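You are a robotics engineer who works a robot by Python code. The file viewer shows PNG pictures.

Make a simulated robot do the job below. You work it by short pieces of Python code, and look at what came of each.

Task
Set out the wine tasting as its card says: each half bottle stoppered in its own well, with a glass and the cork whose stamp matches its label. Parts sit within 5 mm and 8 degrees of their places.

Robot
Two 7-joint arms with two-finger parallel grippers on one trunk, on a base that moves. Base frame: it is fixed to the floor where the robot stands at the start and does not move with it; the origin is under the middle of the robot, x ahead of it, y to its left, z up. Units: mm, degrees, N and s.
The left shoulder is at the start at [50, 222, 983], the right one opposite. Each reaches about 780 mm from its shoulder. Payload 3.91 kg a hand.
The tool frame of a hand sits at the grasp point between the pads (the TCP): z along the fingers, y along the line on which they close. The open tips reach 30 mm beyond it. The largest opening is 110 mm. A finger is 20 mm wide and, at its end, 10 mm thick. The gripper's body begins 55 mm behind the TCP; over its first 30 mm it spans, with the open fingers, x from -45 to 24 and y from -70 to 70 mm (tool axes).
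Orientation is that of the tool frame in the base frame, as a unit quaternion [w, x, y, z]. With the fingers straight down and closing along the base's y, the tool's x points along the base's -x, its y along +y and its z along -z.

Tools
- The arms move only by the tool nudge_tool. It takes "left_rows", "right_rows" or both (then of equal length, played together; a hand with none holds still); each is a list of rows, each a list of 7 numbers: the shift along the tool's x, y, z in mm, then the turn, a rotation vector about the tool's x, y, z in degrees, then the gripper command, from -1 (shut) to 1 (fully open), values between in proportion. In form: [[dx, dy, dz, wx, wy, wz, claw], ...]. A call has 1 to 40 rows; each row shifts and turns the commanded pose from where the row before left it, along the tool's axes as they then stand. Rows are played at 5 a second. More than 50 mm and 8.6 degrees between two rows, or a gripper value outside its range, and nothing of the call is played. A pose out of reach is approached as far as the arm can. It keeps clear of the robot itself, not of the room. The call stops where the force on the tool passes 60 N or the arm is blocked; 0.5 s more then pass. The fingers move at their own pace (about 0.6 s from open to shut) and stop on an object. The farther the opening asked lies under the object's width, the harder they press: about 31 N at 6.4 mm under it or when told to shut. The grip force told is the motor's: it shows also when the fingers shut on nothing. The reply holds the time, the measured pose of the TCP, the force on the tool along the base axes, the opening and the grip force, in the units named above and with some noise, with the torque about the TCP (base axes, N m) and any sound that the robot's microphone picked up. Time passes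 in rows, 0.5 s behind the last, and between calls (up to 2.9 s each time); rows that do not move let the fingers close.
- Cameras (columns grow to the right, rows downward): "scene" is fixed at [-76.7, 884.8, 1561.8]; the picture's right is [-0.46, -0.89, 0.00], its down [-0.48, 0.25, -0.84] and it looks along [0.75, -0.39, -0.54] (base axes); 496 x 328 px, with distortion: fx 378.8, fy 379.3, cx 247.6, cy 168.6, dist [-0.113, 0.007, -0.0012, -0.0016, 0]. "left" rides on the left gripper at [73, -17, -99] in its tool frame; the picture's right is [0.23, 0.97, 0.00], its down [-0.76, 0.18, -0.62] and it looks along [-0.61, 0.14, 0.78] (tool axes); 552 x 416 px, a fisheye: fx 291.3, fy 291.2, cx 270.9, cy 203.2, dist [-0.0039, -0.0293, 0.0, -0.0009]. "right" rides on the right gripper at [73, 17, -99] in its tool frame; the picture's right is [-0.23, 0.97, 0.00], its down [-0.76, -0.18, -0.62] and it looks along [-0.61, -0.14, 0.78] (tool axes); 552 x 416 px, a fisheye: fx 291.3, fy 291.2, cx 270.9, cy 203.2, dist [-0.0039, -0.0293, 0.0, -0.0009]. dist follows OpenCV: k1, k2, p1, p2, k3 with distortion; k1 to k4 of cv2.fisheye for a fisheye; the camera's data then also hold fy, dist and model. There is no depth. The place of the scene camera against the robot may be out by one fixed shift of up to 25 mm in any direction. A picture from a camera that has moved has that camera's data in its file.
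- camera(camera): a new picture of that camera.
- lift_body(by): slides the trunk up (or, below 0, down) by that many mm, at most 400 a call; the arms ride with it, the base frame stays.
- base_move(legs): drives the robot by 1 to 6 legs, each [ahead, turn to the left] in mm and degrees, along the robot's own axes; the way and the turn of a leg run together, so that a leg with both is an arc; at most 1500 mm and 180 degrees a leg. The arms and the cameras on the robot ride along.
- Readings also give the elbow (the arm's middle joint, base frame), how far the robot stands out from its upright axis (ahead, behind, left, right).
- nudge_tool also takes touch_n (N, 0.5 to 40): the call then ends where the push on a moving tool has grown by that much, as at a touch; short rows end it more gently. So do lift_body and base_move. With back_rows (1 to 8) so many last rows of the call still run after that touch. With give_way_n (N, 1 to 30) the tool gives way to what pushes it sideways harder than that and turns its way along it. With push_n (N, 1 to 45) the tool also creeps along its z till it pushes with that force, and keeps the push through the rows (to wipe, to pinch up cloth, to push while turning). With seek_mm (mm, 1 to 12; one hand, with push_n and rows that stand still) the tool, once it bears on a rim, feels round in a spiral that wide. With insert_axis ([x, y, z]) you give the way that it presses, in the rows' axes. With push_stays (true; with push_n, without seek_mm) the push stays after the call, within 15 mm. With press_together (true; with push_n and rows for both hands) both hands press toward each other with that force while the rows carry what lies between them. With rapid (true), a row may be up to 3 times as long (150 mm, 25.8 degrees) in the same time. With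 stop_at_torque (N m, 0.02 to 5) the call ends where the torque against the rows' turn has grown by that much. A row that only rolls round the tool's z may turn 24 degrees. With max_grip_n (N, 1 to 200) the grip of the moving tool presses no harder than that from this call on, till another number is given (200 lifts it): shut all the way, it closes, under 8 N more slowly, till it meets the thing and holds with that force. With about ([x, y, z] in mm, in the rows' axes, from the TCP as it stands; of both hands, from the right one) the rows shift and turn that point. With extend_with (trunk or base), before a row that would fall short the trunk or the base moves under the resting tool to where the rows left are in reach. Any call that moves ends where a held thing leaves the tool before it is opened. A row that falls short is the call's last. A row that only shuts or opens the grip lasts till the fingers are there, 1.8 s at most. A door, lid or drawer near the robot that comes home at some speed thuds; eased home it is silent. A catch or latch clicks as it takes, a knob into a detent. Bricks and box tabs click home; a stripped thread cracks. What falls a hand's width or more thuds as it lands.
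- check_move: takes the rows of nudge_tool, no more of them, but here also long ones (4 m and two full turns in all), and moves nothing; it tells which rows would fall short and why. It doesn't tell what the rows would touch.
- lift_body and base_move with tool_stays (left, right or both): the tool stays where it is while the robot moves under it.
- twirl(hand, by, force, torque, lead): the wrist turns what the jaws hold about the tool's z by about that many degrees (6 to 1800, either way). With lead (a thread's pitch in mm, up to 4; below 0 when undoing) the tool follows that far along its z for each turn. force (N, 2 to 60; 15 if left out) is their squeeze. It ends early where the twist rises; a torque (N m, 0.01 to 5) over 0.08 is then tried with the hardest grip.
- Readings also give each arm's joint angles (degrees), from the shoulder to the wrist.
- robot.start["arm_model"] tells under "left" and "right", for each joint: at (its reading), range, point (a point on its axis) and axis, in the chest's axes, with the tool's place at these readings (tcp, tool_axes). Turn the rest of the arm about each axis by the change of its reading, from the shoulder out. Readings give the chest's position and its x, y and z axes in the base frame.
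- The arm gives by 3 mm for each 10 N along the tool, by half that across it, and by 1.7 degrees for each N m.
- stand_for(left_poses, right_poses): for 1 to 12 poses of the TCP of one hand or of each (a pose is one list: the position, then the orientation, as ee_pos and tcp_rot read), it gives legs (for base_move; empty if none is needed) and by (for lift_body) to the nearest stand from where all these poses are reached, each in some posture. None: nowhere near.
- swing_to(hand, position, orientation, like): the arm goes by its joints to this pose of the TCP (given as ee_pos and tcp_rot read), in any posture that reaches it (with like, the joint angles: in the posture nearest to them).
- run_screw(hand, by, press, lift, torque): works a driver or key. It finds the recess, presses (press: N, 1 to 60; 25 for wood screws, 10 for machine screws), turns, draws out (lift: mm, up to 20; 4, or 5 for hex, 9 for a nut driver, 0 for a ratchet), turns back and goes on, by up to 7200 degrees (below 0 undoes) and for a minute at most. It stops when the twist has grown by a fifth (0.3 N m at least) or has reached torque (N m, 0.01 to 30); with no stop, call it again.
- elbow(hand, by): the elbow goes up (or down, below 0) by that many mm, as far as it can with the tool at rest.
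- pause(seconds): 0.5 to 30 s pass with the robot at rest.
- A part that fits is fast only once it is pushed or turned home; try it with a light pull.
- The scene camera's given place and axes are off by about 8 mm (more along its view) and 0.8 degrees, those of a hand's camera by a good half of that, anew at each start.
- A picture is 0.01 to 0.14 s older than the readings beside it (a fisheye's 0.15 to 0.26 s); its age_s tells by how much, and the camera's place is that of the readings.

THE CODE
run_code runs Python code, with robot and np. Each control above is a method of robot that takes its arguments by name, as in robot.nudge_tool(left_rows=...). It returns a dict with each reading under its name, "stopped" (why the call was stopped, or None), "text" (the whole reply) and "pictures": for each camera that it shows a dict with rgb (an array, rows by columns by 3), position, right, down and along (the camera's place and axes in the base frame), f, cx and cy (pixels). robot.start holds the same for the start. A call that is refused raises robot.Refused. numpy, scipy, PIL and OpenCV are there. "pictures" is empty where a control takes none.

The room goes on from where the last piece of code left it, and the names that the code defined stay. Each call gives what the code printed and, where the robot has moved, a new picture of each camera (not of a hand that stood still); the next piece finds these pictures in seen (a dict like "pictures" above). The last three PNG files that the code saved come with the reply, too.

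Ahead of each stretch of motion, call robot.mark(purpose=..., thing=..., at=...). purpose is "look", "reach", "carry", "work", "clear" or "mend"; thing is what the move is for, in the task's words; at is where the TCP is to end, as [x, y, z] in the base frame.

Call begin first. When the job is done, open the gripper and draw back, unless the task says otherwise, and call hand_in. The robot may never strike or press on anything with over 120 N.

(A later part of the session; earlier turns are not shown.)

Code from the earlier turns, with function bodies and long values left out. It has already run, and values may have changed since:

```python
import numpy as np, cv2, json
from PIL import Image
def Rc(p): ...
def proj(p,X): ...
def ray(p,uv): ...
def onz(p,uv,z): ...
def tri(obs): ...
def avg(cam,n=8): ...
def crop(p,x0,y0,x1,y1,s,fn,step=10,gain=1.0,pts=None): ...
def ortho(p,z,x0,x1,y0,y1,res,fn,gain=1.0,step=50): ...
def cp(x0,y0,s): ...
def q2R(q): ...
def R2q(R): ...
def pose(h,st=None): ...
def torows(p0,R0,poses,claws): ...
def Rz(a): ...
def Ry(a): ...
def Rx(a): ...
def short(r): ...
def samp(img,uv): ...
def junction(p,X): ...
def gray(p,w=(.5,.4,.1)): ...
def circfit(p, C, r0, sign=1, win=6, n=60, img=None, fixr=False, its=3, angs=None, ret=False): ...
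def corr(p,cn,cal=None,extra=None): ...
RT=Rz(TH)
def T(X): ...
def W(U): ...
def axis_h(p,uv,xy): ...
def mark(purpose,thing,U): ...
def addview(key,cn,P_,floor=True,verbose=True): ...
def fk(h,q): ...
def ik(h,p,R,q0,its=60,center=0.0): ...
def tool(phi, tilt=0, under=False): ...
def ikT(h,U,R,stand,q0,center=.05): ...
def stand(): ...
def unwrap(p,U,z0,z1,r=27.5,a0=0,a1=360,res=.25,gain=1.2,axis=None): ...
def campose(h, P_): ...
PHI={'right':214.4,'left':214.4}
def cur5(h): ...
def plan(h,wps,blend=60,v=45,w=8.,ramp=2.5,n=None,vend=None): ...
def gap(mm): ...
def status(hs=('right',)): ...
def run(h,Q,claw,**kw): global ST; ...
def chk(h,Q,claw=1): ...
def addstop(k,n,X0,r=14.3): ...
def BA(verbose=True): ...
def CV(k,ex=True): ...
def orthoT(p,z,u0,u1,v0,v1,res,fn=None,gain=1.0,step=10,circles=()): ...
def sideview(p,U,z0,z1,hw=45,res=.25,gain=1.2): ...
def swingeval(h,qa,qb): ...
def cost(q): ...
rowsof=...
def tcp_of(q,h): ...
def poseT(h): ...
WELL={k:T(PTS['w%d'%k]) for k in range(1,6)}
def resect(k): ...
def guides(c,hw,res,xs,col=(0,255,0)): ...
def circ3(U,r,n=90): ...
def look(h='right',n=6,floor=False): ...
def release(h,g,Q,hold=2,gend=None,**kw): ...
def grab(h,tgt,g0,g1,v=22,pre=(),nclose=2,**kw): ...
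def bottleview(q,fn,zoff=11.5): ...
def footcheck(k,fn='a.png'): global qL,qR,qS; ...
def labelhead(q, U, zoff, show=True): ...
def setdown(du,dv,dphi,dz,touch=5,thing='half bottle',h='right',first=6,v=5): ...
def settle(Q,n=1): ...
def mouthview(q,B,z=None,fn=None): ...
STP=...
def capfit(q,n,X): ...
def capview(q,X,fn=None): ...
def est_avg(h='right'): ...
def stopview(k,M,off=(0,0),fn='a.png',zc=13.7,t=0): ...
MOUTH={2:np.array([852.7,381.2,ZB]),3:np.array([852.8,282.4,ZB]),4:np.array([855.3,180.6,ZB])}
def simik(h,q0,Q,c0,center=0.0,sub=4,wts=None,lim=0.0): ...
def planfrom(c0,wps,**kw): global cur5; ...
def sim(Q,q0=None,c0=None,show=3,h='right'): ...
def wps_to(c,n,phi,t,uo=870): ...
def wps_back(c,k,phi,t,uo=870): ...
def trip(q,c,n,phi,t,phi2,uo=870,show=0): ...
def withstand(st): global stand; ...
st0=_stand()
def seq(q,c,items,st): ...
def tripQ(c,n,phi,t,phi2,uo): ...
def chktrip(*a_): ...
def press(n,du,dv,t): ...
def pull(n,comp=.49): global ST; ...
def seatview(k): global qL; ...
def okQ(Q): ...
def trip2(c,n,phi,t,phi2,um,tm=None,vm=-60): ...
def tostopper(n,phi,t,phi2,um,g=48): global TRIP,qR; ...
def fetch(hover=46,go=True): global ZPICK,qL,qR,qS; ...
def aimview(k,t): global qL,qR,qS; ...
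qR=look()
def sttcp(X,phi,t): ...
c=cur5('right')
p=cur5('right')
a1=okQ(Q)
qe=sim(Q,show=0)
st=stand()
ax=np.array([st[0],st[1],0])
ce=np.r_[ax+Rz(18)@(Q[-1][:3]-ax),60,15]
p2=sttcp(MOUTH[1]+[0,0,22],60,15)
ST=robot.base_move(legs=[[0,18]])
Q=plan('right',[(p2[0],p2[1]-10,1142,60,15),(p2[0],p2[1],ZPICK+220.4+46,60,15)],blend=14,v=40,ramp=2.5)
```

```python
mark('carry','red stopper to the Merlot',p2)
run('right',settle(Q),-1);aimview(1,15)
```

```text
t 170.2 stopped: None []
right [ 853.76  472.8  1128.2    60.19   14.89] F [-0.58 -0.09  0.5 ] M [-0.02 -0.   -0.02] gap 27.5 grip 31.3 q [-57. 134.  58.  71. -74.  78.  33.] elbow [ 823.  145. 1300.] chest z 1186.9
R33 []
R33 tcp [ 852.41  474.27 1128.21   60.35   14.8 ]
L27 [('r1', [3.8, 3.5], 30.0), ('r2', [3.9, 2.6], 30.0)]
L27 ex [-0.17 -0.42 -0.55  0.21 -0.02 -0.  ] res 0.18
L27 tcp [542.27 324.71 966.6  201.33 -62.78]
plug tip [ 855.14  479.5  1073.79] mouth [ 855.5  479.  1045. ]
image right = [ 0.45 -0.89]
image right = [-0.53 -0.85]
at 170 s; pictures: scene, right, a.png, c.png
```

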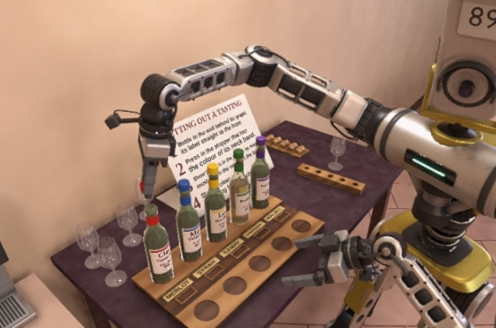

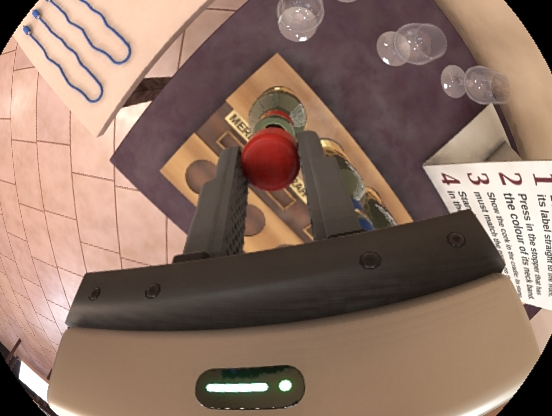

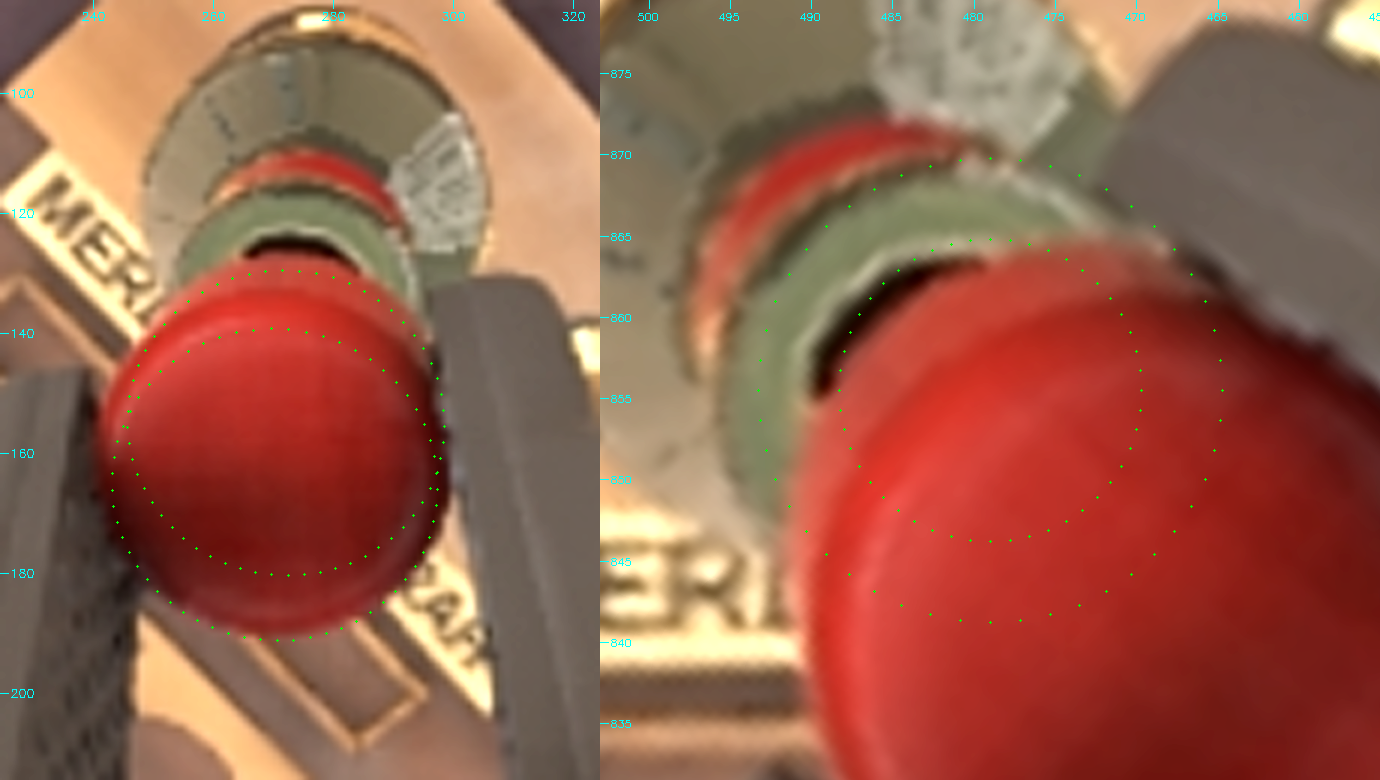

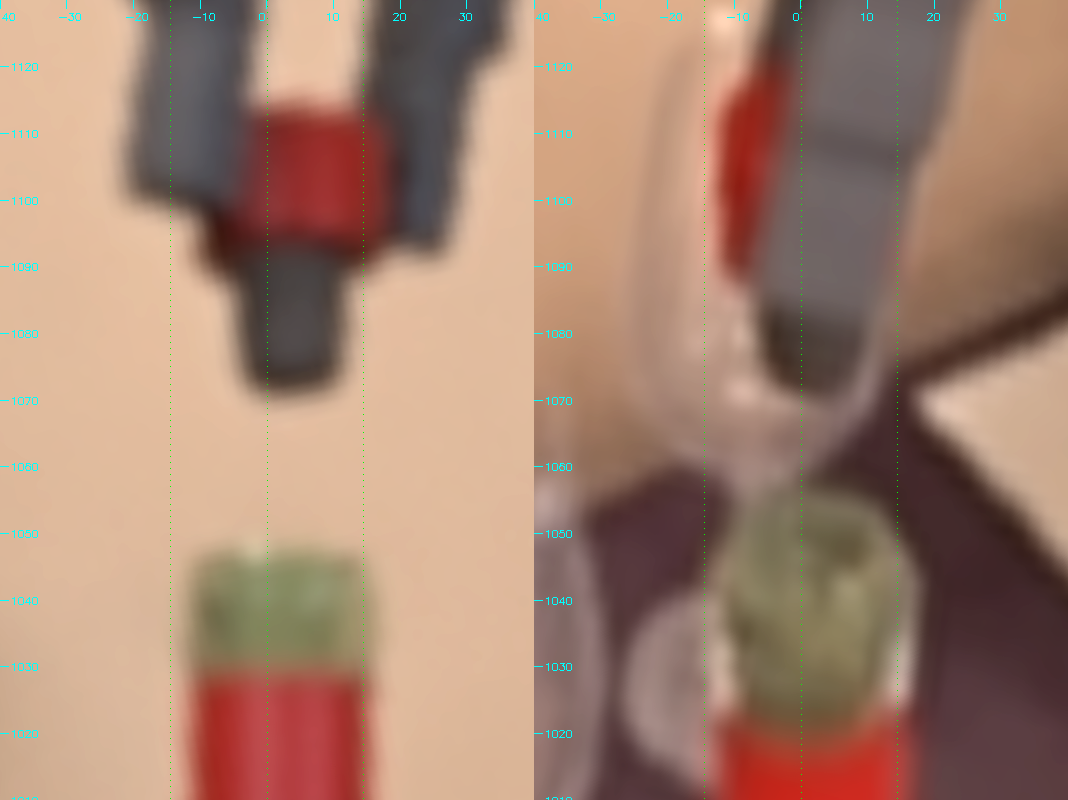

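```python
k33=qR
press('red',-1.3,.9,15)
assert abs(ST['right_ee_pos'][2]-(ZPICK+220.4))<2.5
pull('red');seatview(1)
ims=[orthoT(CV(k),z,925,1140,-370,-265,.22,gain=1.1,step=20) for k,z in (('R18',828),('R11',828),('R3',828))]
Image.fromarray(np.hstack(ims)).save('b.png')
```

```text
t 173.9 stopped: stopped in row 14 (right hand): the force on the tool changed by as much as was asked; the commanded pose now lies on the row's line, as far along as the tool got []
right [ 850.83  475.4  1082.7    60.15   15.65] F [-0.   -0.54  2.3 ] M [ 0.2   0.09 -0.01] gap 27.5 grip 30.8 q [-57. 134.  51.  75. -74.  70.  35.] elbow [ 823.  144. 1289.] chest z 1184.2
over the seat by 0.5
t 174.8 stopped: None []
right [ 851.41  476.03 1082.5    60.27   15.38] F [ 0.53  0.76 -2.9 ] M [0.28 0.05 0.03] gap 27.5 grip 30.7 q [-57. 134.  51.  75. -73.  70.  35.] elbow [ 823.  144. 1289.] chest z 1185.2
pulled 2.842 mean [-0.47, 0.84, -2.26] rose -0.20000000000004547
L28 [('r1', [3.6, 3.1], 30.0), ('r2', [3.8, 2.4], 30.0)]
L28 ex [-0.17 -0.35 -0.64  0.19 -0.    0.01] res 0.2
L28 tcp [542.32 324.85 966.76 201.34 -62.79]
at 175 s; pictures: scene, right, a.png, b.png
```

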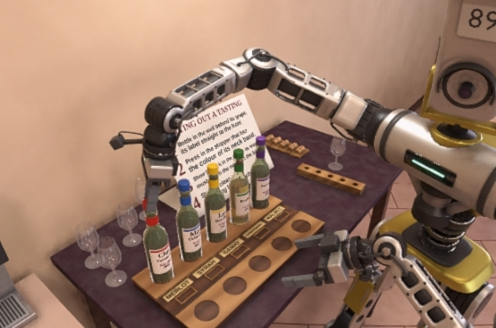

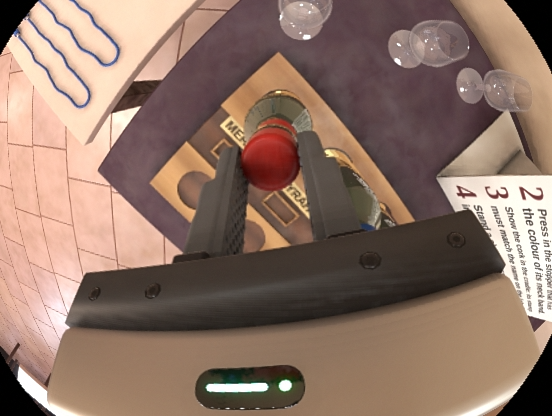

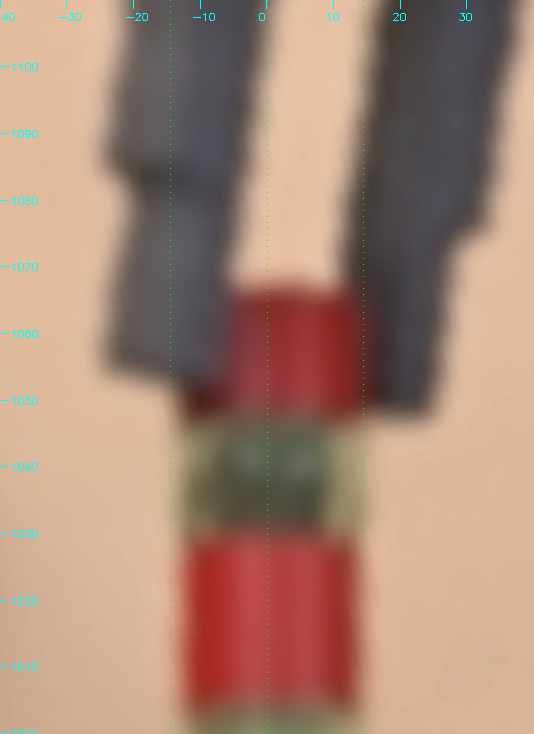

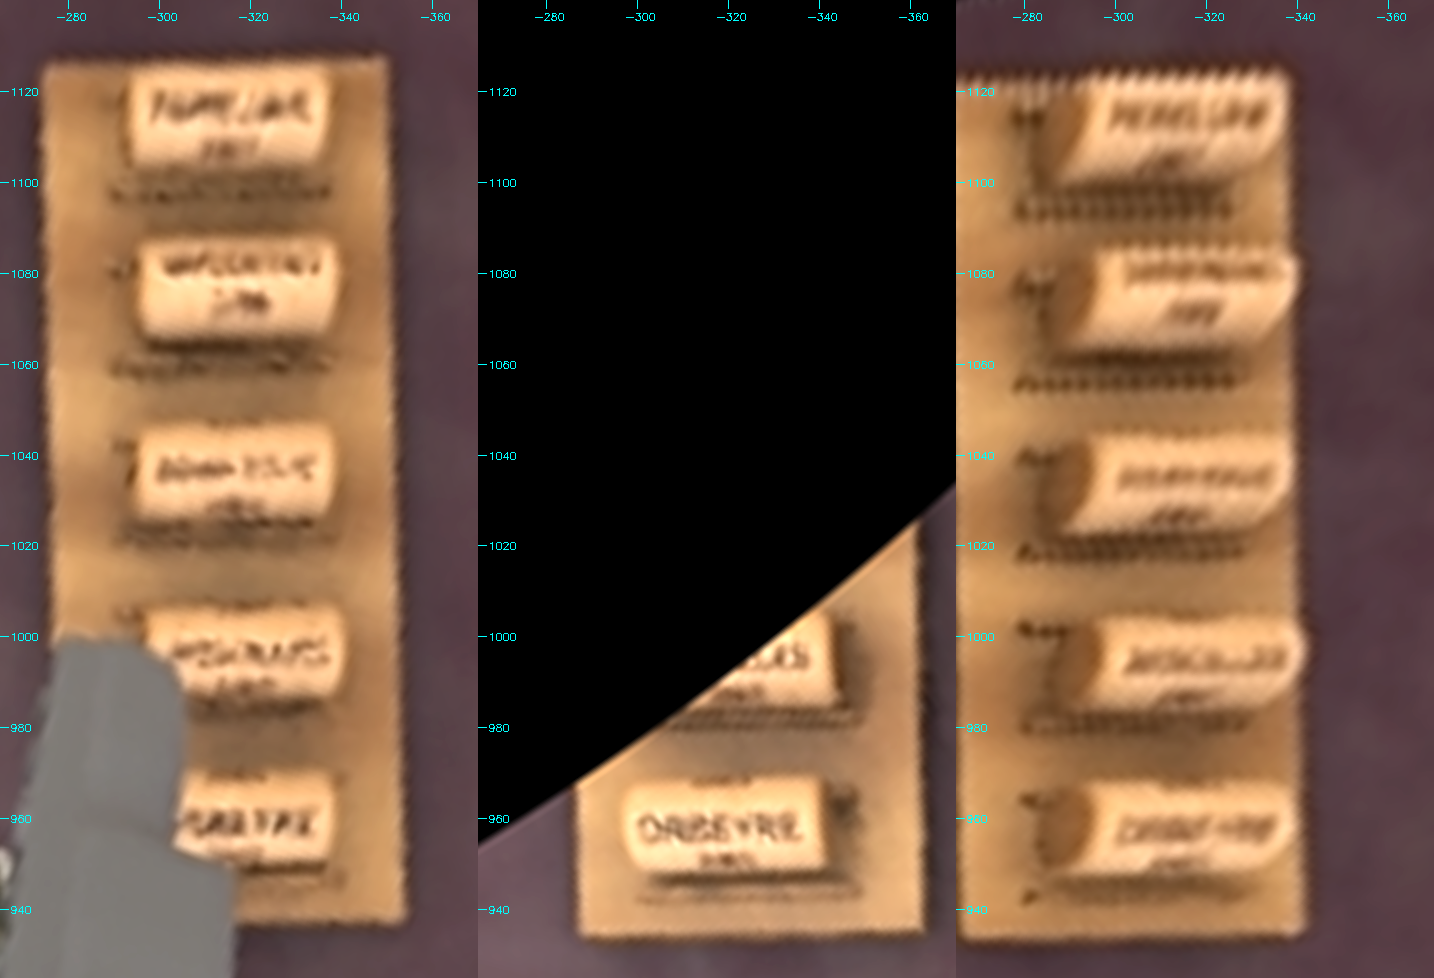

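```python
GL={'g5':np.array([797,-322.]),'gA':np.array([1107,335.]),'gB':np.array([1046,439.]),'gC':np.array([1054,563.]),'gD':np.array([955,558.])}
def sd_cyl(P,c,r,z0,z1):
    dr=np.hypot(P[:,0]-c[0],P[:,1]-c[1])-r;dz=np.maximum(z0-P[:,2],P[:,2]-z1);return np.hypot(np.maximum(dr,0),np.maximum(dz,0))+np.minimum(np.maximum(dr,dz),0)
def obst(P,skip=()):
    o={}
    for k in range(1,6): o['b%d'%k]=np.minimum(sd_cyl(P,WELL[k],28.6,800,975),sd_cyl(P,WELL[k],15,800,1067))
    for n,g_ in GL.items():
        if n not in skip: o[n]=np.minimum(sd_cyl(P,g_,30,800,905),sd_cyl(P,g_,25,800,934))
    a0=np.array([976,802.]);a1=np.array([1130,1060.]);d=a1-a0;t=np.clip((P[:,[0,2]]-a0)@d/(d@d),0,1)
    o['card']=np.hypot(np.linalg.norm(P[:,[0,2]]-a0-t[:,None]*d,axis=1),np.maximum(np.maximum(-170-P[:,1],P[:,1]-254),0))
    o['wall']=1183-P[:,0];o['table']=np.hypot(np.maximum(573-P[:,0],0),np.maximum(P[:,2]-830,0))
    return o
HP=np.array([[x,y,z] for x in (-45,-10,24) for y in (-70,-35,0,35,70) for z in (-55,-85)]+[[x,y,-100] for x in (-45,30) for y in (-55,0,55)]+[[x,17+y,-99+z] for x in (45,75,100) for y in (-15,15) for z in (-18,15)],float)
def clearance(Q,o,skip=(),h='right'):
    st=stand();Rb=Rz(st[2]);org=np.array([st[0],st[1],st[3]]);best={}
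    for i,(c,(q,e,el)) in enumerate(zip(Q,o)):
        pts=fk(h,q)[2]@Rb.T+org;R=tool(c[3],c[4]);t=np.linspace(0,1,7)[:,None]
        parts={'upper':(pts[1]+(pts[3]-pts[1])*t,55),'fore':(pts[3]+(pts[5]-pts[3])*t,46),'wrist':(c[:3]-R[:,2]*np.linspace(125,190,3)[:,None],46),'hand':(c[:3]+HP@R.T,0)}
        for pn,(P,r) in parts.items():
            for on,d in obst(P,skip).items():
                v=d.min()-r
                if v<best.get((pn,on),(1e9,))[0]: best[(pn,on)]=(v,i)
    return [(k[0]+'-'+k[1],round(v[0]),v[1]) for k,v in sorted(best.items(),key=lambda kv:kv[1][0])[:3]]
def simc(Q,q0=None,c0=None,skip=(),tag=''):
    o=simik('right',ST['right_joint angles'] if q0 is None else q0,Q,cur5('right') if c0 is None else c0,.005,lim=.05,sub=3)
    print(tag,len(Q),'err',round(max(x[1] for x in o),1),'end',o[-1][0].round(),o[-1][2].round(),'j4max',round(max(x[0][3] for x in o)),clearance(Q,o,skip));return o[-1][0]
CK={'orbeyre':(np.array([957.5,-317,821.]),2),'bercilles':(np.array([995,-319.5,821.]),3),'dourvignac':(np.array([1035,-317,821.]),5),'varenzac':(np.array([1075,-317.5,821.]),1),'perelune':(np.array([1113,-315,821.]),4)}
CR={k:np.array([763,WELL[k][1],831.5]) for k in range(1,6)}
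def cktcp(A,phi,t): return np.array(A,float)-28.5*tool(phi,t)[:,2]
def ck_to(c,n,t):
    p=cktcp(CK[n][0],0,t)
    if c[2]>1100: return [(960,-200,1080,0,t),(p[0],p[1],960,0,t),(p[0],p[1],p[2]+45,0,t)],[70,50]
    return [(c[0]-8,c[1],c[2]+40,0,c[4]),(765,min(40,c[1]-10),905,0,25),(860,-120,925,0,25),(p[0]-5,p[1]+25,935,0,t),(p[0],p[1],p[2]+45,0,t)],[20,50,60,25]
def ck_back(c,k,t):
    p=cktcp(CR[k],0,t)
    return [(c[0],c[1],c[2]+70,0,t),(880,-130,920,0,t),(768,30,905,0,t),(p[0],p[1]-5,905,0,t),(p[0],p[1],p[2]+28,0,t)],[30,60,50,14]
def cksim(order,hd,z,q,c):
    st=(st0[0],st0[1],hd,z);withstand(st)
    try:
        for n,t in order:
            w,b=ck_to(c,n,t);Q=planfrom(c,w,blend=b,ramp=2);c1=Q[-1]-[0,0,45,0,0];q=simc(np.vstack([Q,c1]),q,c,tag=n+' to')
            w,b=ck_back(c1,CK[n][1],t);Q=planfrom(c1,w,blend=b,ramp=2);c=Q[-1]-[0,0,28,0,0];q=simc(np.vstack([Q,c]),q,c1,tag='   back')
    finally: withstand(None)
st1=stand();c=cur5('right');ax=np.array([st1[0],st1[1],0]);qn=simik('right',ST['right_joint angles'],plan('right',[(c[0],c[1],1140,60,15)]),c,.005,lim=.05)[-1][0]
for hd,z in ((40,1185),(35,1185)):
    print(hd,z);c1=np.r_[ax+Rz(hd-st1[2])@(np.array([c[0],c[1],1140+z-1185])-ax),60+hd-st1[2],15]
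    cksim([('bercilles',25),('orbeyre',25),('dourvignac',25),('perelune',40),('varenzac',32)],hd,z,qn,c1)
```

```text
40 1185
bercilles to 16 err 0.0 end [ -26.   46.   48.   83. -132.   71.    3.] [ 614. -321. 1002.] j4max 109 [('fore-g5', 32, 15), ('hand-table', 48, 15), ('wrist-g5', 64, 15)]
   back 20 err 0.0 end [  55.   17.  -76.   92. -147.  102.  107.] [ 757.    4. 1024.] j4max 141 [('hand-b3', 19, 19), ('hand-b5', 19, 12), ('hand-b4', 28, 15)]
orbeyre to 19 err 0.0 end [ 47. 108. -97.  93. -98.  19.  38.] [ 674. -357. 1232.] j4max 141 [('hand-b3', 24, 0), ('hand-b5', 26, 5), ('wrist-g5', 29, 18)]
   back 22 err 0.0 end [  69.   -2.  -89.   61. -133.   88.  107.] [ 723.  100. 1080.] j4max 141 [('hand-b2', 19, 21), ('hand-b5', 20, 12), ('hand-b4', 23, 14)]
dourvignac to 22 err 0.0 end [  65.   96. -105.   73.  -82.   29.   17.] [ 709. -339. 1186.] j4max 142 [('hand-b5', 23, 7), ('hand-b2', 24, 0), ('upper-b5', 26, 2)]
   back 16 err 0.0 end [  57.   54.  -92.  131. -145.   95.  121.] [ 799. -173. 1081.] j4max 141 [('hand-b5', 19, 15), ('hand-table', 58, 15), ('hand-g5', 66, 5)]
perelune to 17 err 0.0 end [ 50.  87. -94.  58. -75.  12.  12.] [ 740. -310. 1160.] j4max 142 [('hand-b5', 24, 0), ('hand-table', 26, 16), ('hand-card', 47, 12)]
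   back 19 err 4.9 end [  63.   29. -101.  115. -152.  106.  129.] [ 794.  -44. 1061.] j4max 144 [('hand-table', 37, 18), ('hand-b5', 47, 11), ('hand-card', 55, 3)]
varenzac to 18 err 0.0 end [  62.   92. -105.   66.  -78.   21.   14.] [ 726. -325. 1176.] j4max 142 [('hand-b5', 36, 3), ('hand-table', 38, 17), ('fore-b5', 60, 0)]
   back 25 err 30.6 end [  67.  -21.  -83.   32. -147.   80.   98.] [ 640.  156. 1083.] j4max 143 [('upper-b5', 25, 18), ('fore-b5', 33, 17), ('hand-b5', 34, 13)]
35 1185
bercilles to 15 err 0.0 end [ -22.   52.   35.   82. -129.   68.    9.] [ 615. -344. 1019.] j4max 106 [('fore-g5', 39, 14), ('hand-table', 48, 14), ('wrist-g5', 64, 14)]
   back 20 err 0.0 end [  56.   10.  -77.   87. -148.  100.  104.] [ 739.   -1. 1024.] j4max 138 [('hand-b3', 19, 19), ('hand-b5', 19, 12), ('hand-b4', 28, 15)]
orbeyre to 19 err 0.0 end [  50.  102.  -93.   92. -102.   26.   39.] [ 658. -377. 1211.] j4max 138 [('hand-b3', 24, 0), ('hand-b5', 26, 5), ('wrist-g5', 29, 18)]
   back 22 err 0.0 end [  70.  -10.  -91.   53. -132.   85.  103.] [ 699.   97. 1085.] j4max 137 [('hand-b2', 19, 21), ('hand-b5', 20, 12), ('hand-b4', 23, 14)]
dourvignac to 22 err 0.0 end [  67.   90. -102.   71.  -87.   33.   19.] [ 701. -350. 1173.] j4max 138 [('hand-b5', 23, 7), ('hand-b2', 24, 0), ('hand-b4', 30, 5)]
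   back 16 err 0.0 end [  61.   48.  -94.  128. -143.   94.  119.] [ 788. -179. 1080.] j4max 138 [('hand-b5', 19, 15), ('hand-table', 58, 15), ('hand-g5', 66, 5)]
perelune to 17 err 0.0 end [ 54.  80. -91.  56. -86.  17.  17.] [ 729. -321. 1143.] j4max 138 [('hand-b5', 24, 0), ('hand-table', 26, 16), ('hand-card', 47, 12)]
   back 19 err 0.0 end [  63.   24. -100.  111. -153.  105.  125.] [ 778.  -56. 1056.] j4max 142 [('hand-table', 37, 18), ('hand-b5', 47, 11), ('hand-card', 55, 3)]
varenzac to 18 err 0.0 end [ 62.  85. -99.  64. -85.  25.  18.] [ 716. -336. 1161.] j4max 138 [('hand-b5', 36, 3), ('hand-table', 38, 17), ('hand-b4', 63, 0)]
   back 25 err 53.3 end [  74.  -20. -101.   42. -130.   77.  106.] [ 661.  132. 1105.] j4max 140 [('hand-b5', 34, 13), ('hand-b1', 37, 24), ('hand-b4', 37, 15)]
at 175 s; pictures: none, as the robot has not moved
```

```python
qS=corr(avg('scene',10),'scene');p,R=pose('right');p=T(p);R=RT.T@R
pts=proj(qS,W(p+HP@R.T));cam=proj(qS,W(p+R@np.array([73,17,-99.])))
c_=crop(qS,95,70,215,240,6,None,pts=pts,gain=1.3);cv2.circle(c_,(int((cam[0,0]-95+.5)*6),int((cam[0,1]-70+.5)*6)),3,(255,0,0),-1)
Image.fromarray(c_).save('a.png')
q=CV('R25');crop(CV('R31'),0,160,150,380,5,'b.png',step=0,gain=1.3)
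```

```text
at 175 s; pictures: a.png, b.png
```

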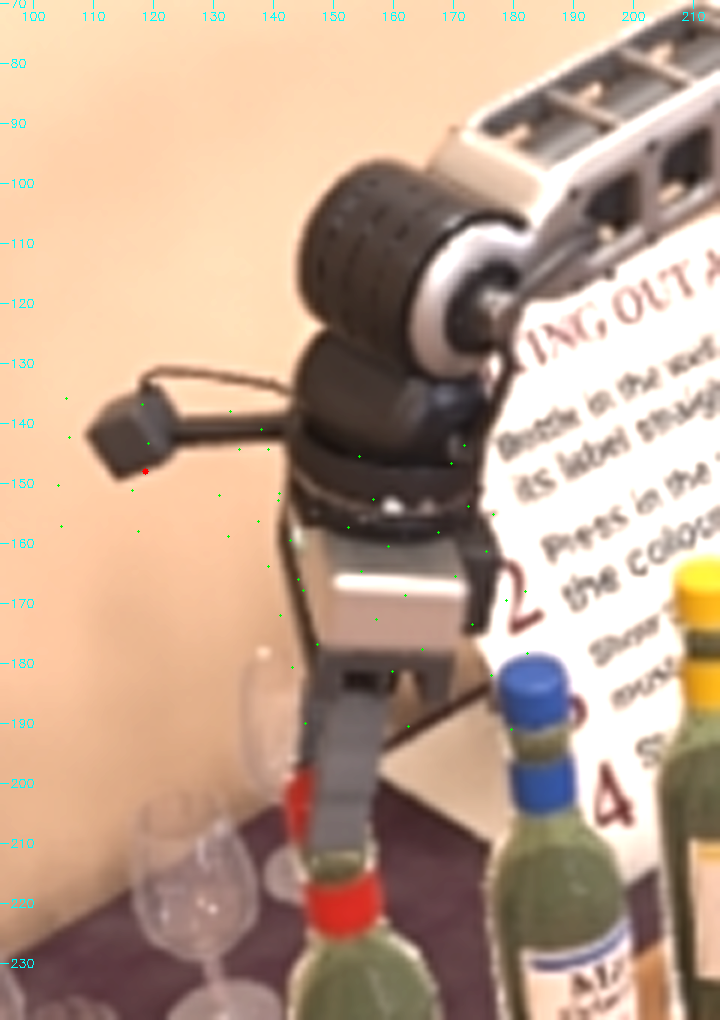

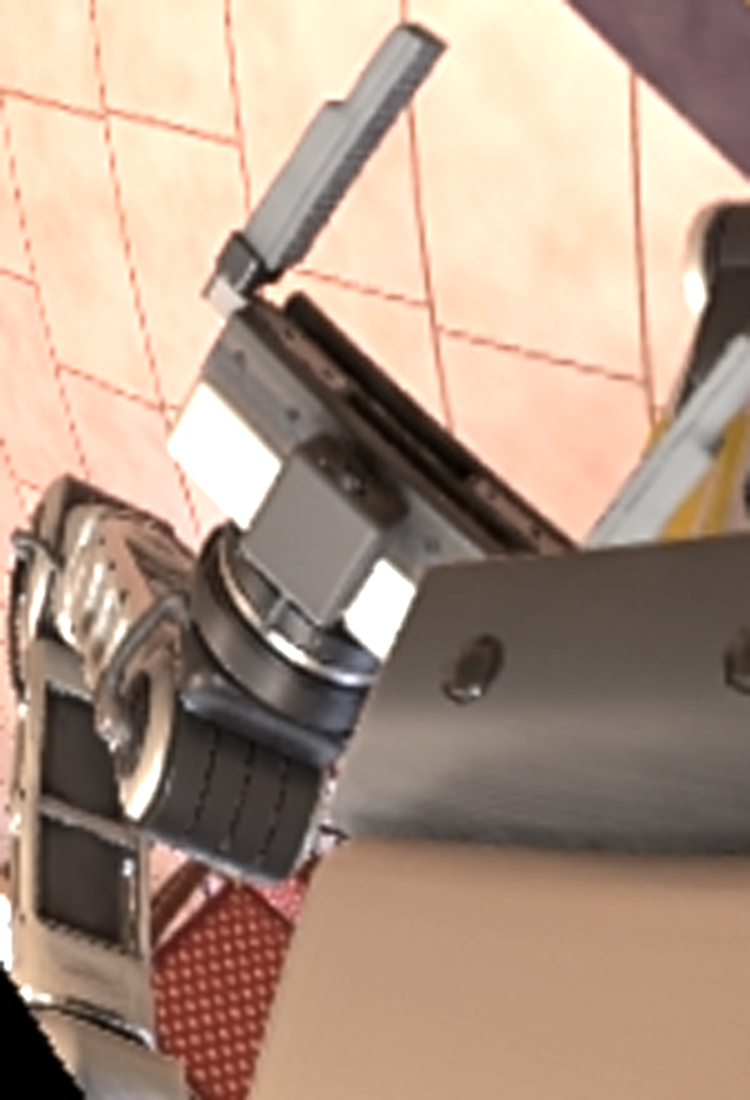

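```python
st=stand();c=cur5('right');Lt=np.array([st[0],st[1],0])+Rz(st[2])@[395,290,960]
Ql=plan('left',[(*Lt,180+st[2]-8,-62)],ramp=2);print(len(Ql),robot.check_move(left_rows=rowsof('left',Ql,1))['text'])
Qr=np.vstack([[c]*2,plan('right',[(c[0],c[1],1150,c[3],15),(c[0]+10,c[1]-70,1150,45,22)],blend=25,ramp=2,n=len(Ql)-2)]);print(len(Qr),okQ(Qr))
Ql=plan('left',[(*Lt,180+st[2]-8,-62)],ramp=2,n=len(Qr))
mark('clear','red stopper and Merlot; left hand off the tray',Qr[-1][:3])
ST=robot.nudge_tool(right_rows=rowsof('right',Qr,[gap(48)]*5+list(np.linspace(gap(48),gap(64),len(Qr)-5))),left_rows=rowsof('left',Ql,1));PHI['left']=Ql[-1][3];PHI['right']=45;status(('right','left'))
assert not ST['stopped']
mark('reach','cork stamped BERCILLES',cktcp(CK['bercilles'][0],0,26))
ST=robot.base_move(legs=[[0,-37]]);PHI['right']-=37;PHI['left']-=37;status(('right','left'));print(stand())
c=cur5('right');w,b=ck_to(c,'bercilles',26);Q=plan('right',w,blend=b,ramp=2);simc(np.vstack([Q,Q[-1]-[0,0,45,0,0]]));print(okQ(np.vstack([Q,Q[-1]-[0,0,45,0,0]])))
```

```text
11 left hand would fall short: row 7 (row 7: joint 4 at its end (1 is at the shoulder); short by 45.0 mm and 5.0 degrees; another posture of the arm reaches the last pose; with extend_with the robot looks for a place from which the rows are in reach)
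11 ok
t 176.5 stopped: None ['left hand out of reach, approached as far as the arm can: row 6 (row 6: joint 4 at its end (1 is at the shoulder); short by 11.0 mm and 1.0 degrees)']
right [ 852.79  470.17 1146.1    58.67   15.34] F [ 0.26  0.11 -0.4 ] M [-0.03 -0.01 -0.01] gap 47.6 grip 0.1 q [-51. 136.  52.  71. -70.  78.  33.] elbow [ 815.  139. 1317.] chest z 1185.4
left [354.01 417.28 960.4  224.42 -62.81] F [-0.19 -0.46 -0.3 ] M [0.02 0.01 0.  ] gap 109.8 grip 0.1 q [ 12.  52. -49. 144.  -1. -56.  49.] elbow [-48. 267. 998.] chest z 1185.4
t 178.7 stopped: None []
right [1010.8    86.19 1147.2    22.37   15.32] F [ 0.15 -0.17 -0.4 ] M [-0.01  0.   -0.01] gap 47.6 grip 0.1 q [-51. 136.  52.  71. -70.  78.  33.] elbow [ 786. -158. 1315.] chest z 1185.4
left [577.91 339.93 959.7  188.03 -62.91] F [ 0.22  0.02 -0.5 ] M [0.   0.   0.02] gap 109.8 grip 0.1 q [ 12.  51. -49. 144.  -1. -57.  49.] elbow [163. 457. 992.] chest z 1185.4
(np.float64(347.25209358588), np.float64(37.10840201656807), np.float64(36.77456708374915), np.float64(1185.4))
 15 err 0.0 end [ -26.   50.   40.   83. -129.   67.    8.] [ 611. -339. 1016.] j4max 107 [('fore-g5', 37, 14), ('hand-table', 46, 14), ('wrist-g5', 60, 14)]
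ok
at 179 s; pictures: scene, right, left
```

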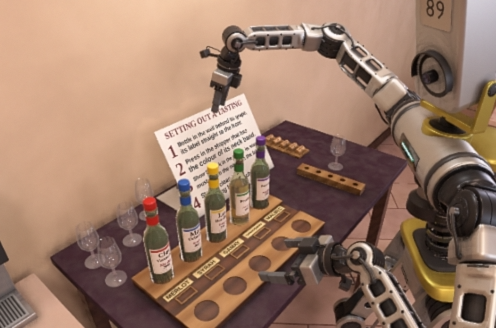

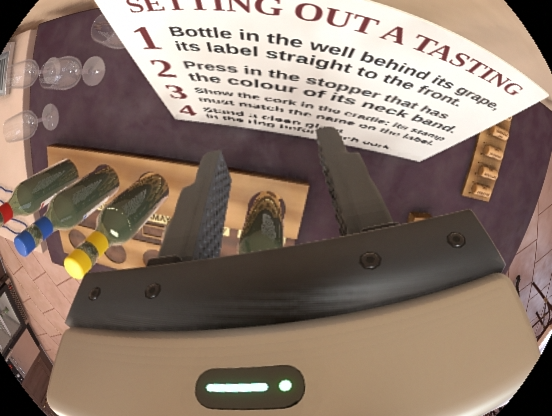

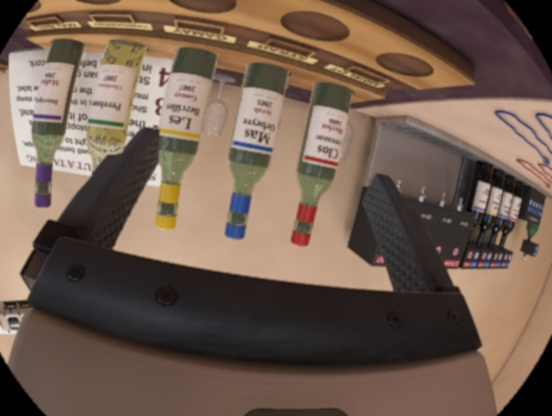

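```python
mark('reach','cork stamped BERCILLES',cktcp(CK['bercilles'][0],0,26))
run('right',settle(Q),list(np.linspace(gap(48),gap(64),len(Q)))+[gap(64)])
qR=look(n=8)
orthoT(qR,828,930,1135,-375,-260,.2,'a.png',gain=1.1,step=10)
crop(qR,200,0,380,250,4,'b.png',step=0)
```

```text
t 182.0 stopped: None []
right [ 982.38 -320.97  889.5    -0.06   26.02] F [-0.02 -0.32  0.1 ] M [-0.02 -0.04 -0.03] gap 64.3 grip 0.1 q [ -28.   52.   45.   88. -128.   73.    9.] elbow [ 616. -346. 1031.] chest z 1187.3
R34 []
R34 tcp [ 982.61 -318.56  890.15    0.02   26.01]
at 182 s; pictures: scene, right, a.png, b.png
```

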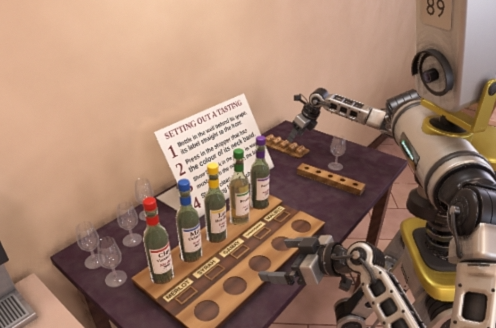

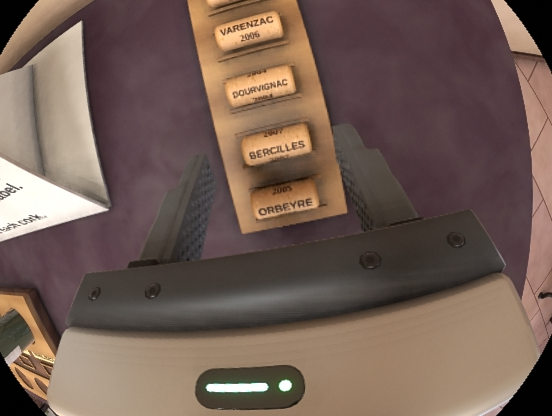

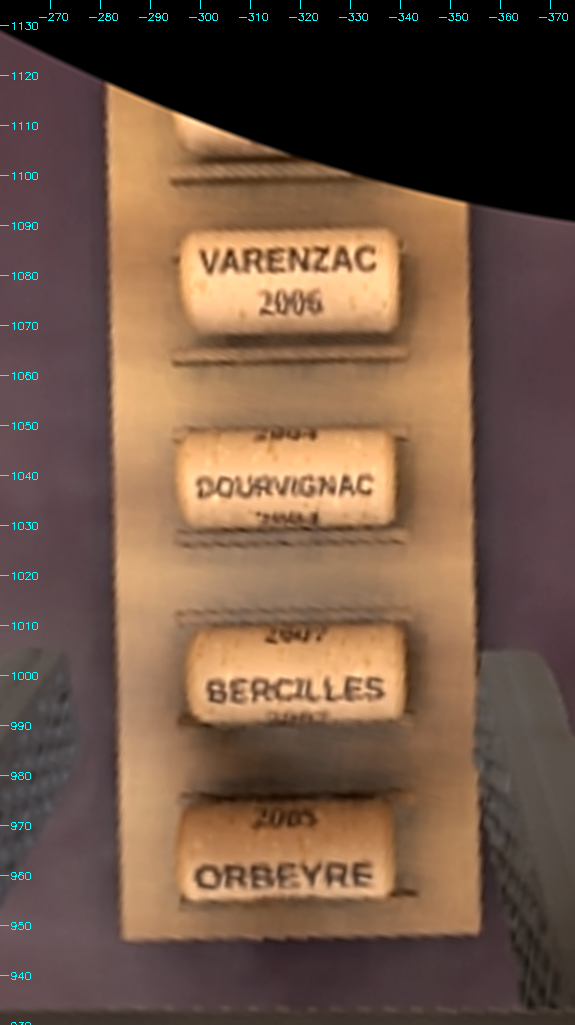

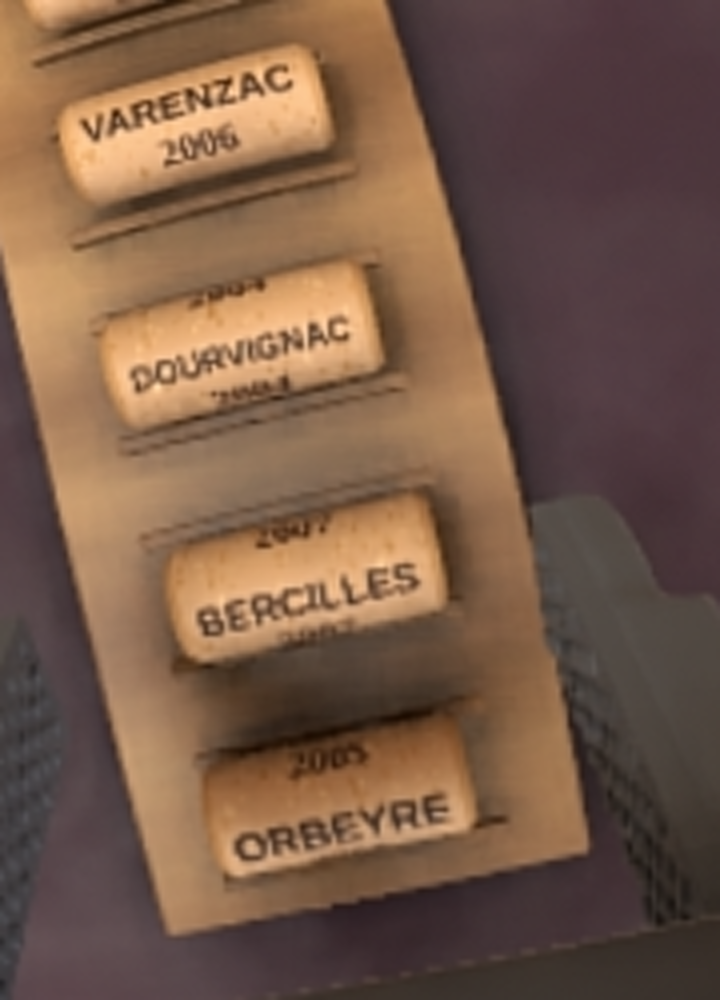

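```python
ims=[orthoT(CV(k),808,925,1140,-370,-270,.3,gain=1.15,step=20) for k in ('R3','R11','R29','R34')]
Image.fromarray(np.hstack(ims)).save('a.png')
Image.fromarray(np.hstack([sideview(CV(k),(962,-317),785,850,hw=55,res=.16) for k in ('L4','S1')])).save('b.png')
for k in ('R3','R11','R29','R34','L4'): print(k,T(CV(k)['position']))
```

```text
R3 [ 847.91   -9.2  1183.53]
R11 [ 839.   -417.71 1193.7 ]
R29 [ 890.52   92.14 1194.06]
R34 [1002.53 -333.99 1010.9 ]
L4 [565.02 159.15 945.  ]
at 182 s; pictures: a.png, b.png
```

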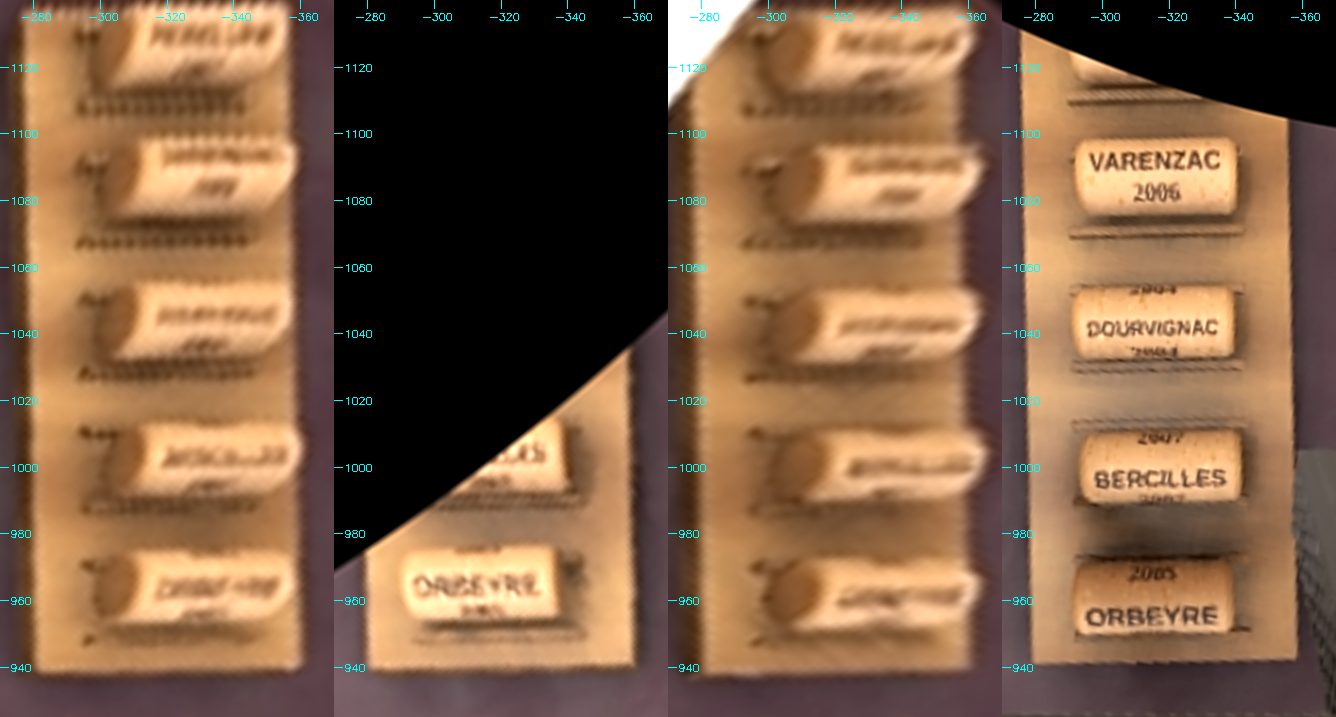

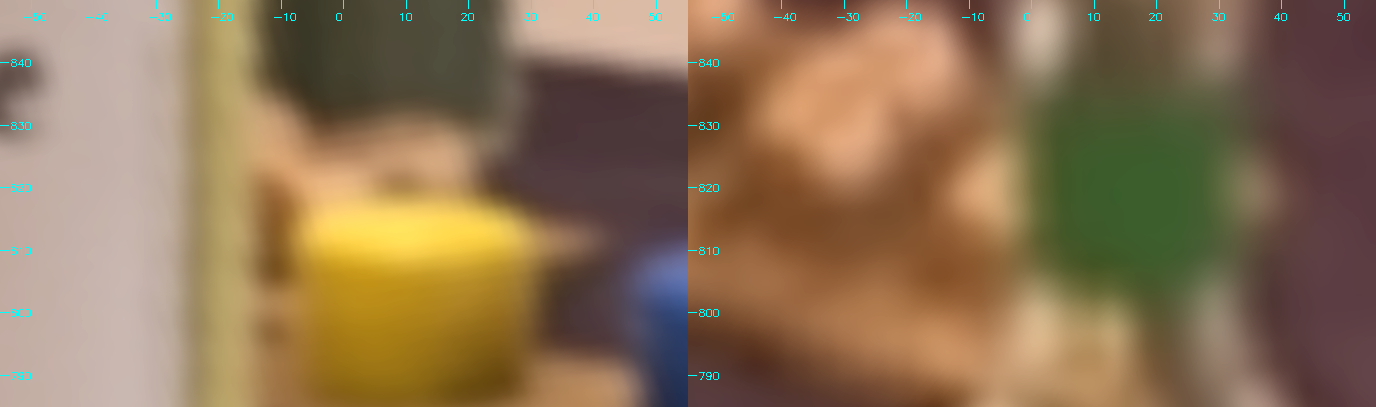

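```python
q=CV('R34')
crop(q,0,0,552,416,2,'a.png',step=0,gain=1.2)
orthoT(q,819,920,1150,-380,-260,.25,'b.png',gain=1.2)
print(cur5('right'))
```

```text
[ 982.61 -318.56  890.15    0.02   26.01]
at 182 s; pictures: a.png, b.png
```

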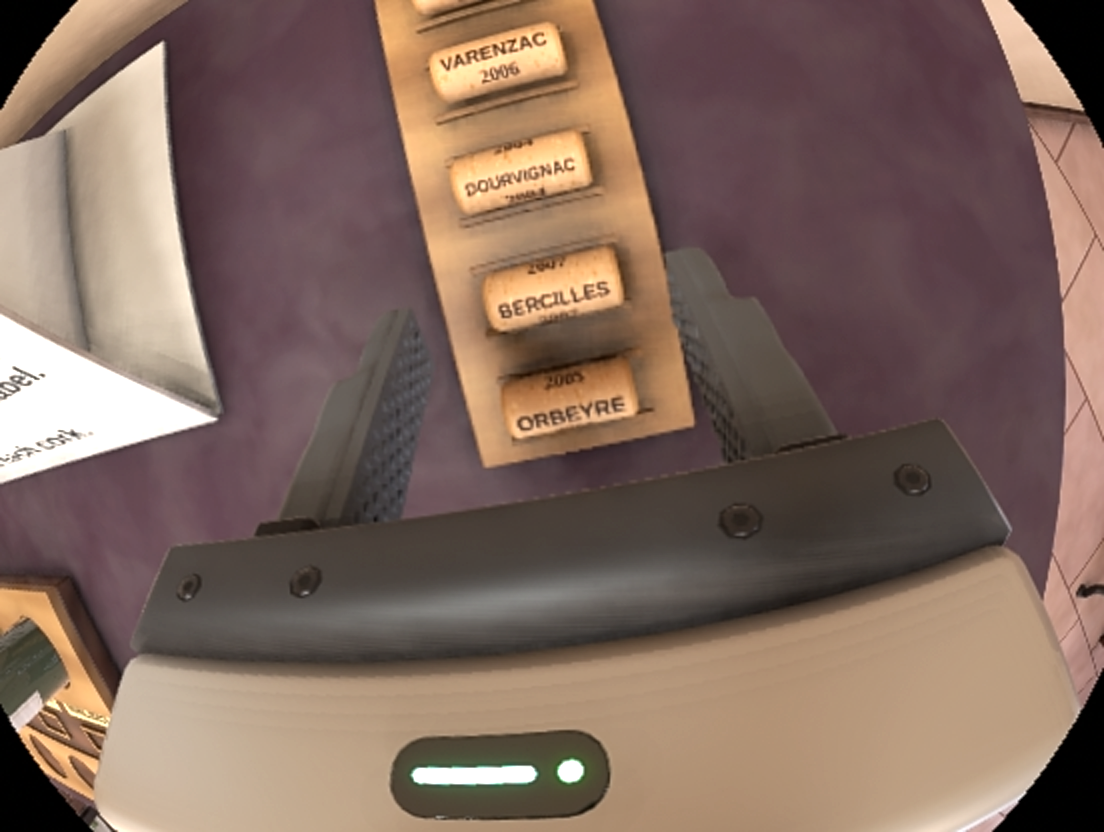

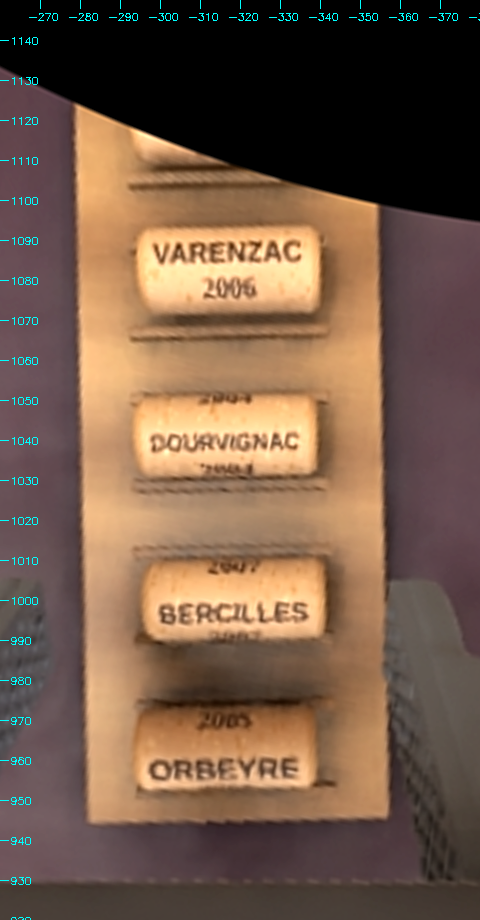

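```python
A=np.array([1000.7,-318.5,818.3]);p=cktcp(A,0,26);print(p)
Q=plan('right',[(*p,0,26)],v=22,ramp=2);print(okQ(Q));assert okQ(Q)=='ok'
mark('reach','cork BERCILLES',p)
grab('right',(*p,0,26),64,56,v=18,nclose=5,max_grip_n=12)
q=look('right',4);crop(q,100,40,460,300,3,'a.png',step=0,gain=1.2)
```

```text
[ 988.21 -318.5   843.92]
ok
t 185.0 stopped: None []
right [ 987.53 -319.74  844.     -0.08   25.89] F [-0.18  1.15 -1.1 ] M [0.   0.01 0.  ] gap 43.0 grip 12.4 q [ -24.   51.   38.   82. -129.   66.    8.] elbow [ 617. -337. 1019.] chest z 1187.3
R35 []
R35 tcp [ 987.74 -319.81  842.79   -0.11   25.82]
at 185 s; pictures: scene, right, a.png
```

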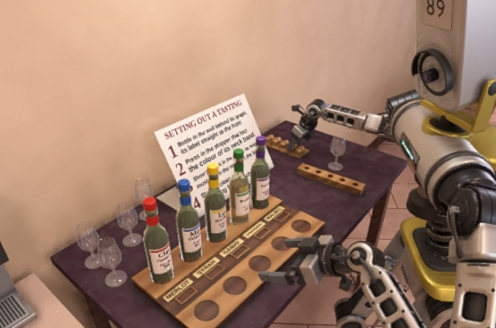

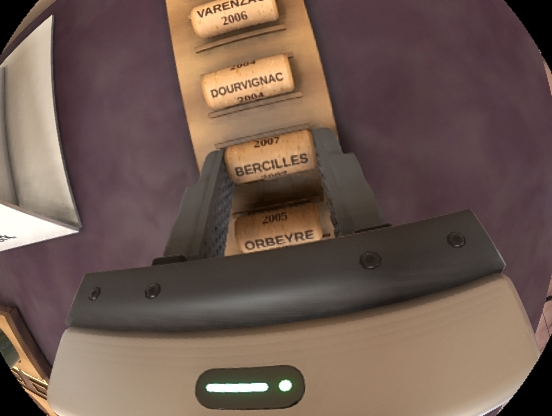

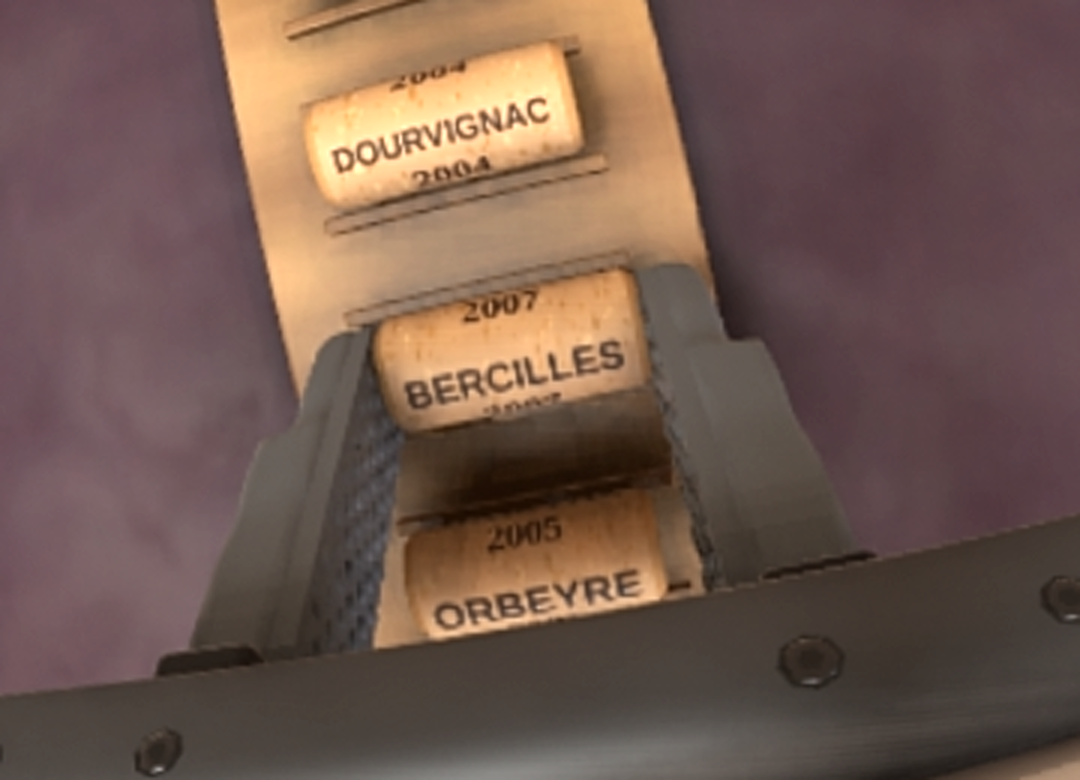

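```python
qg=q
c=cur5('right');wps,bl=ck_back(c,3,26);Q=settle(plan('right',wps,blend=bl));simc(Q);print(okQ(Q));print(Q.round(0))
orthoT(q,819,920,1100,-380,-260,.2,'b.png',gain=1.2)
```

```text
20 err 0.0 end [  58.   12.  -76.   91. -147.  104.  105.] [ 749.    3. 1034.] j4max 139 [('hand-b5', 21, 12), ('hand-b4', 30, 14), ('hand-b3', 35, 18)]
ok
[[ 988. -320.  852.   -0.   26.]
 [ 988. -320.  878.   -0.   26.]
 [ 978. -302.  913.   -0.   26.]
 [ 956. -264.  915.    0.   26.]
 [ 934. -225.  916.    0.   26.]
 [ 912. -187.  918.    0.   26.]
 [ 890. -149.  919.    0.   26.]
 [ 867. -112.  918.    0.   26.]
 [ 842.  -75.  915.    0.   26.]
 [ 817.  -39.  911.    0.   26.]
 [ 791.   -3.  908.    0.   26.]
 [ 773.   37.  906.    0.   26.]
 [ 764.   80.  905.    0.   26.]
 [ 761.  124.  905.    0.   26.]
 [ 758.  168.  905.    0.   26.]
 [ 755.  212.  905.    0.   26.]
 [ 752.  256.  905.    0.   26.]
 [ 751.  277.  894.    0.   26.]
 [ 751.  280.  885.    0.   26.]
 [ 751.  280.  885.    0.   26.]]
at 185 s; pictures: scene, b.png
```

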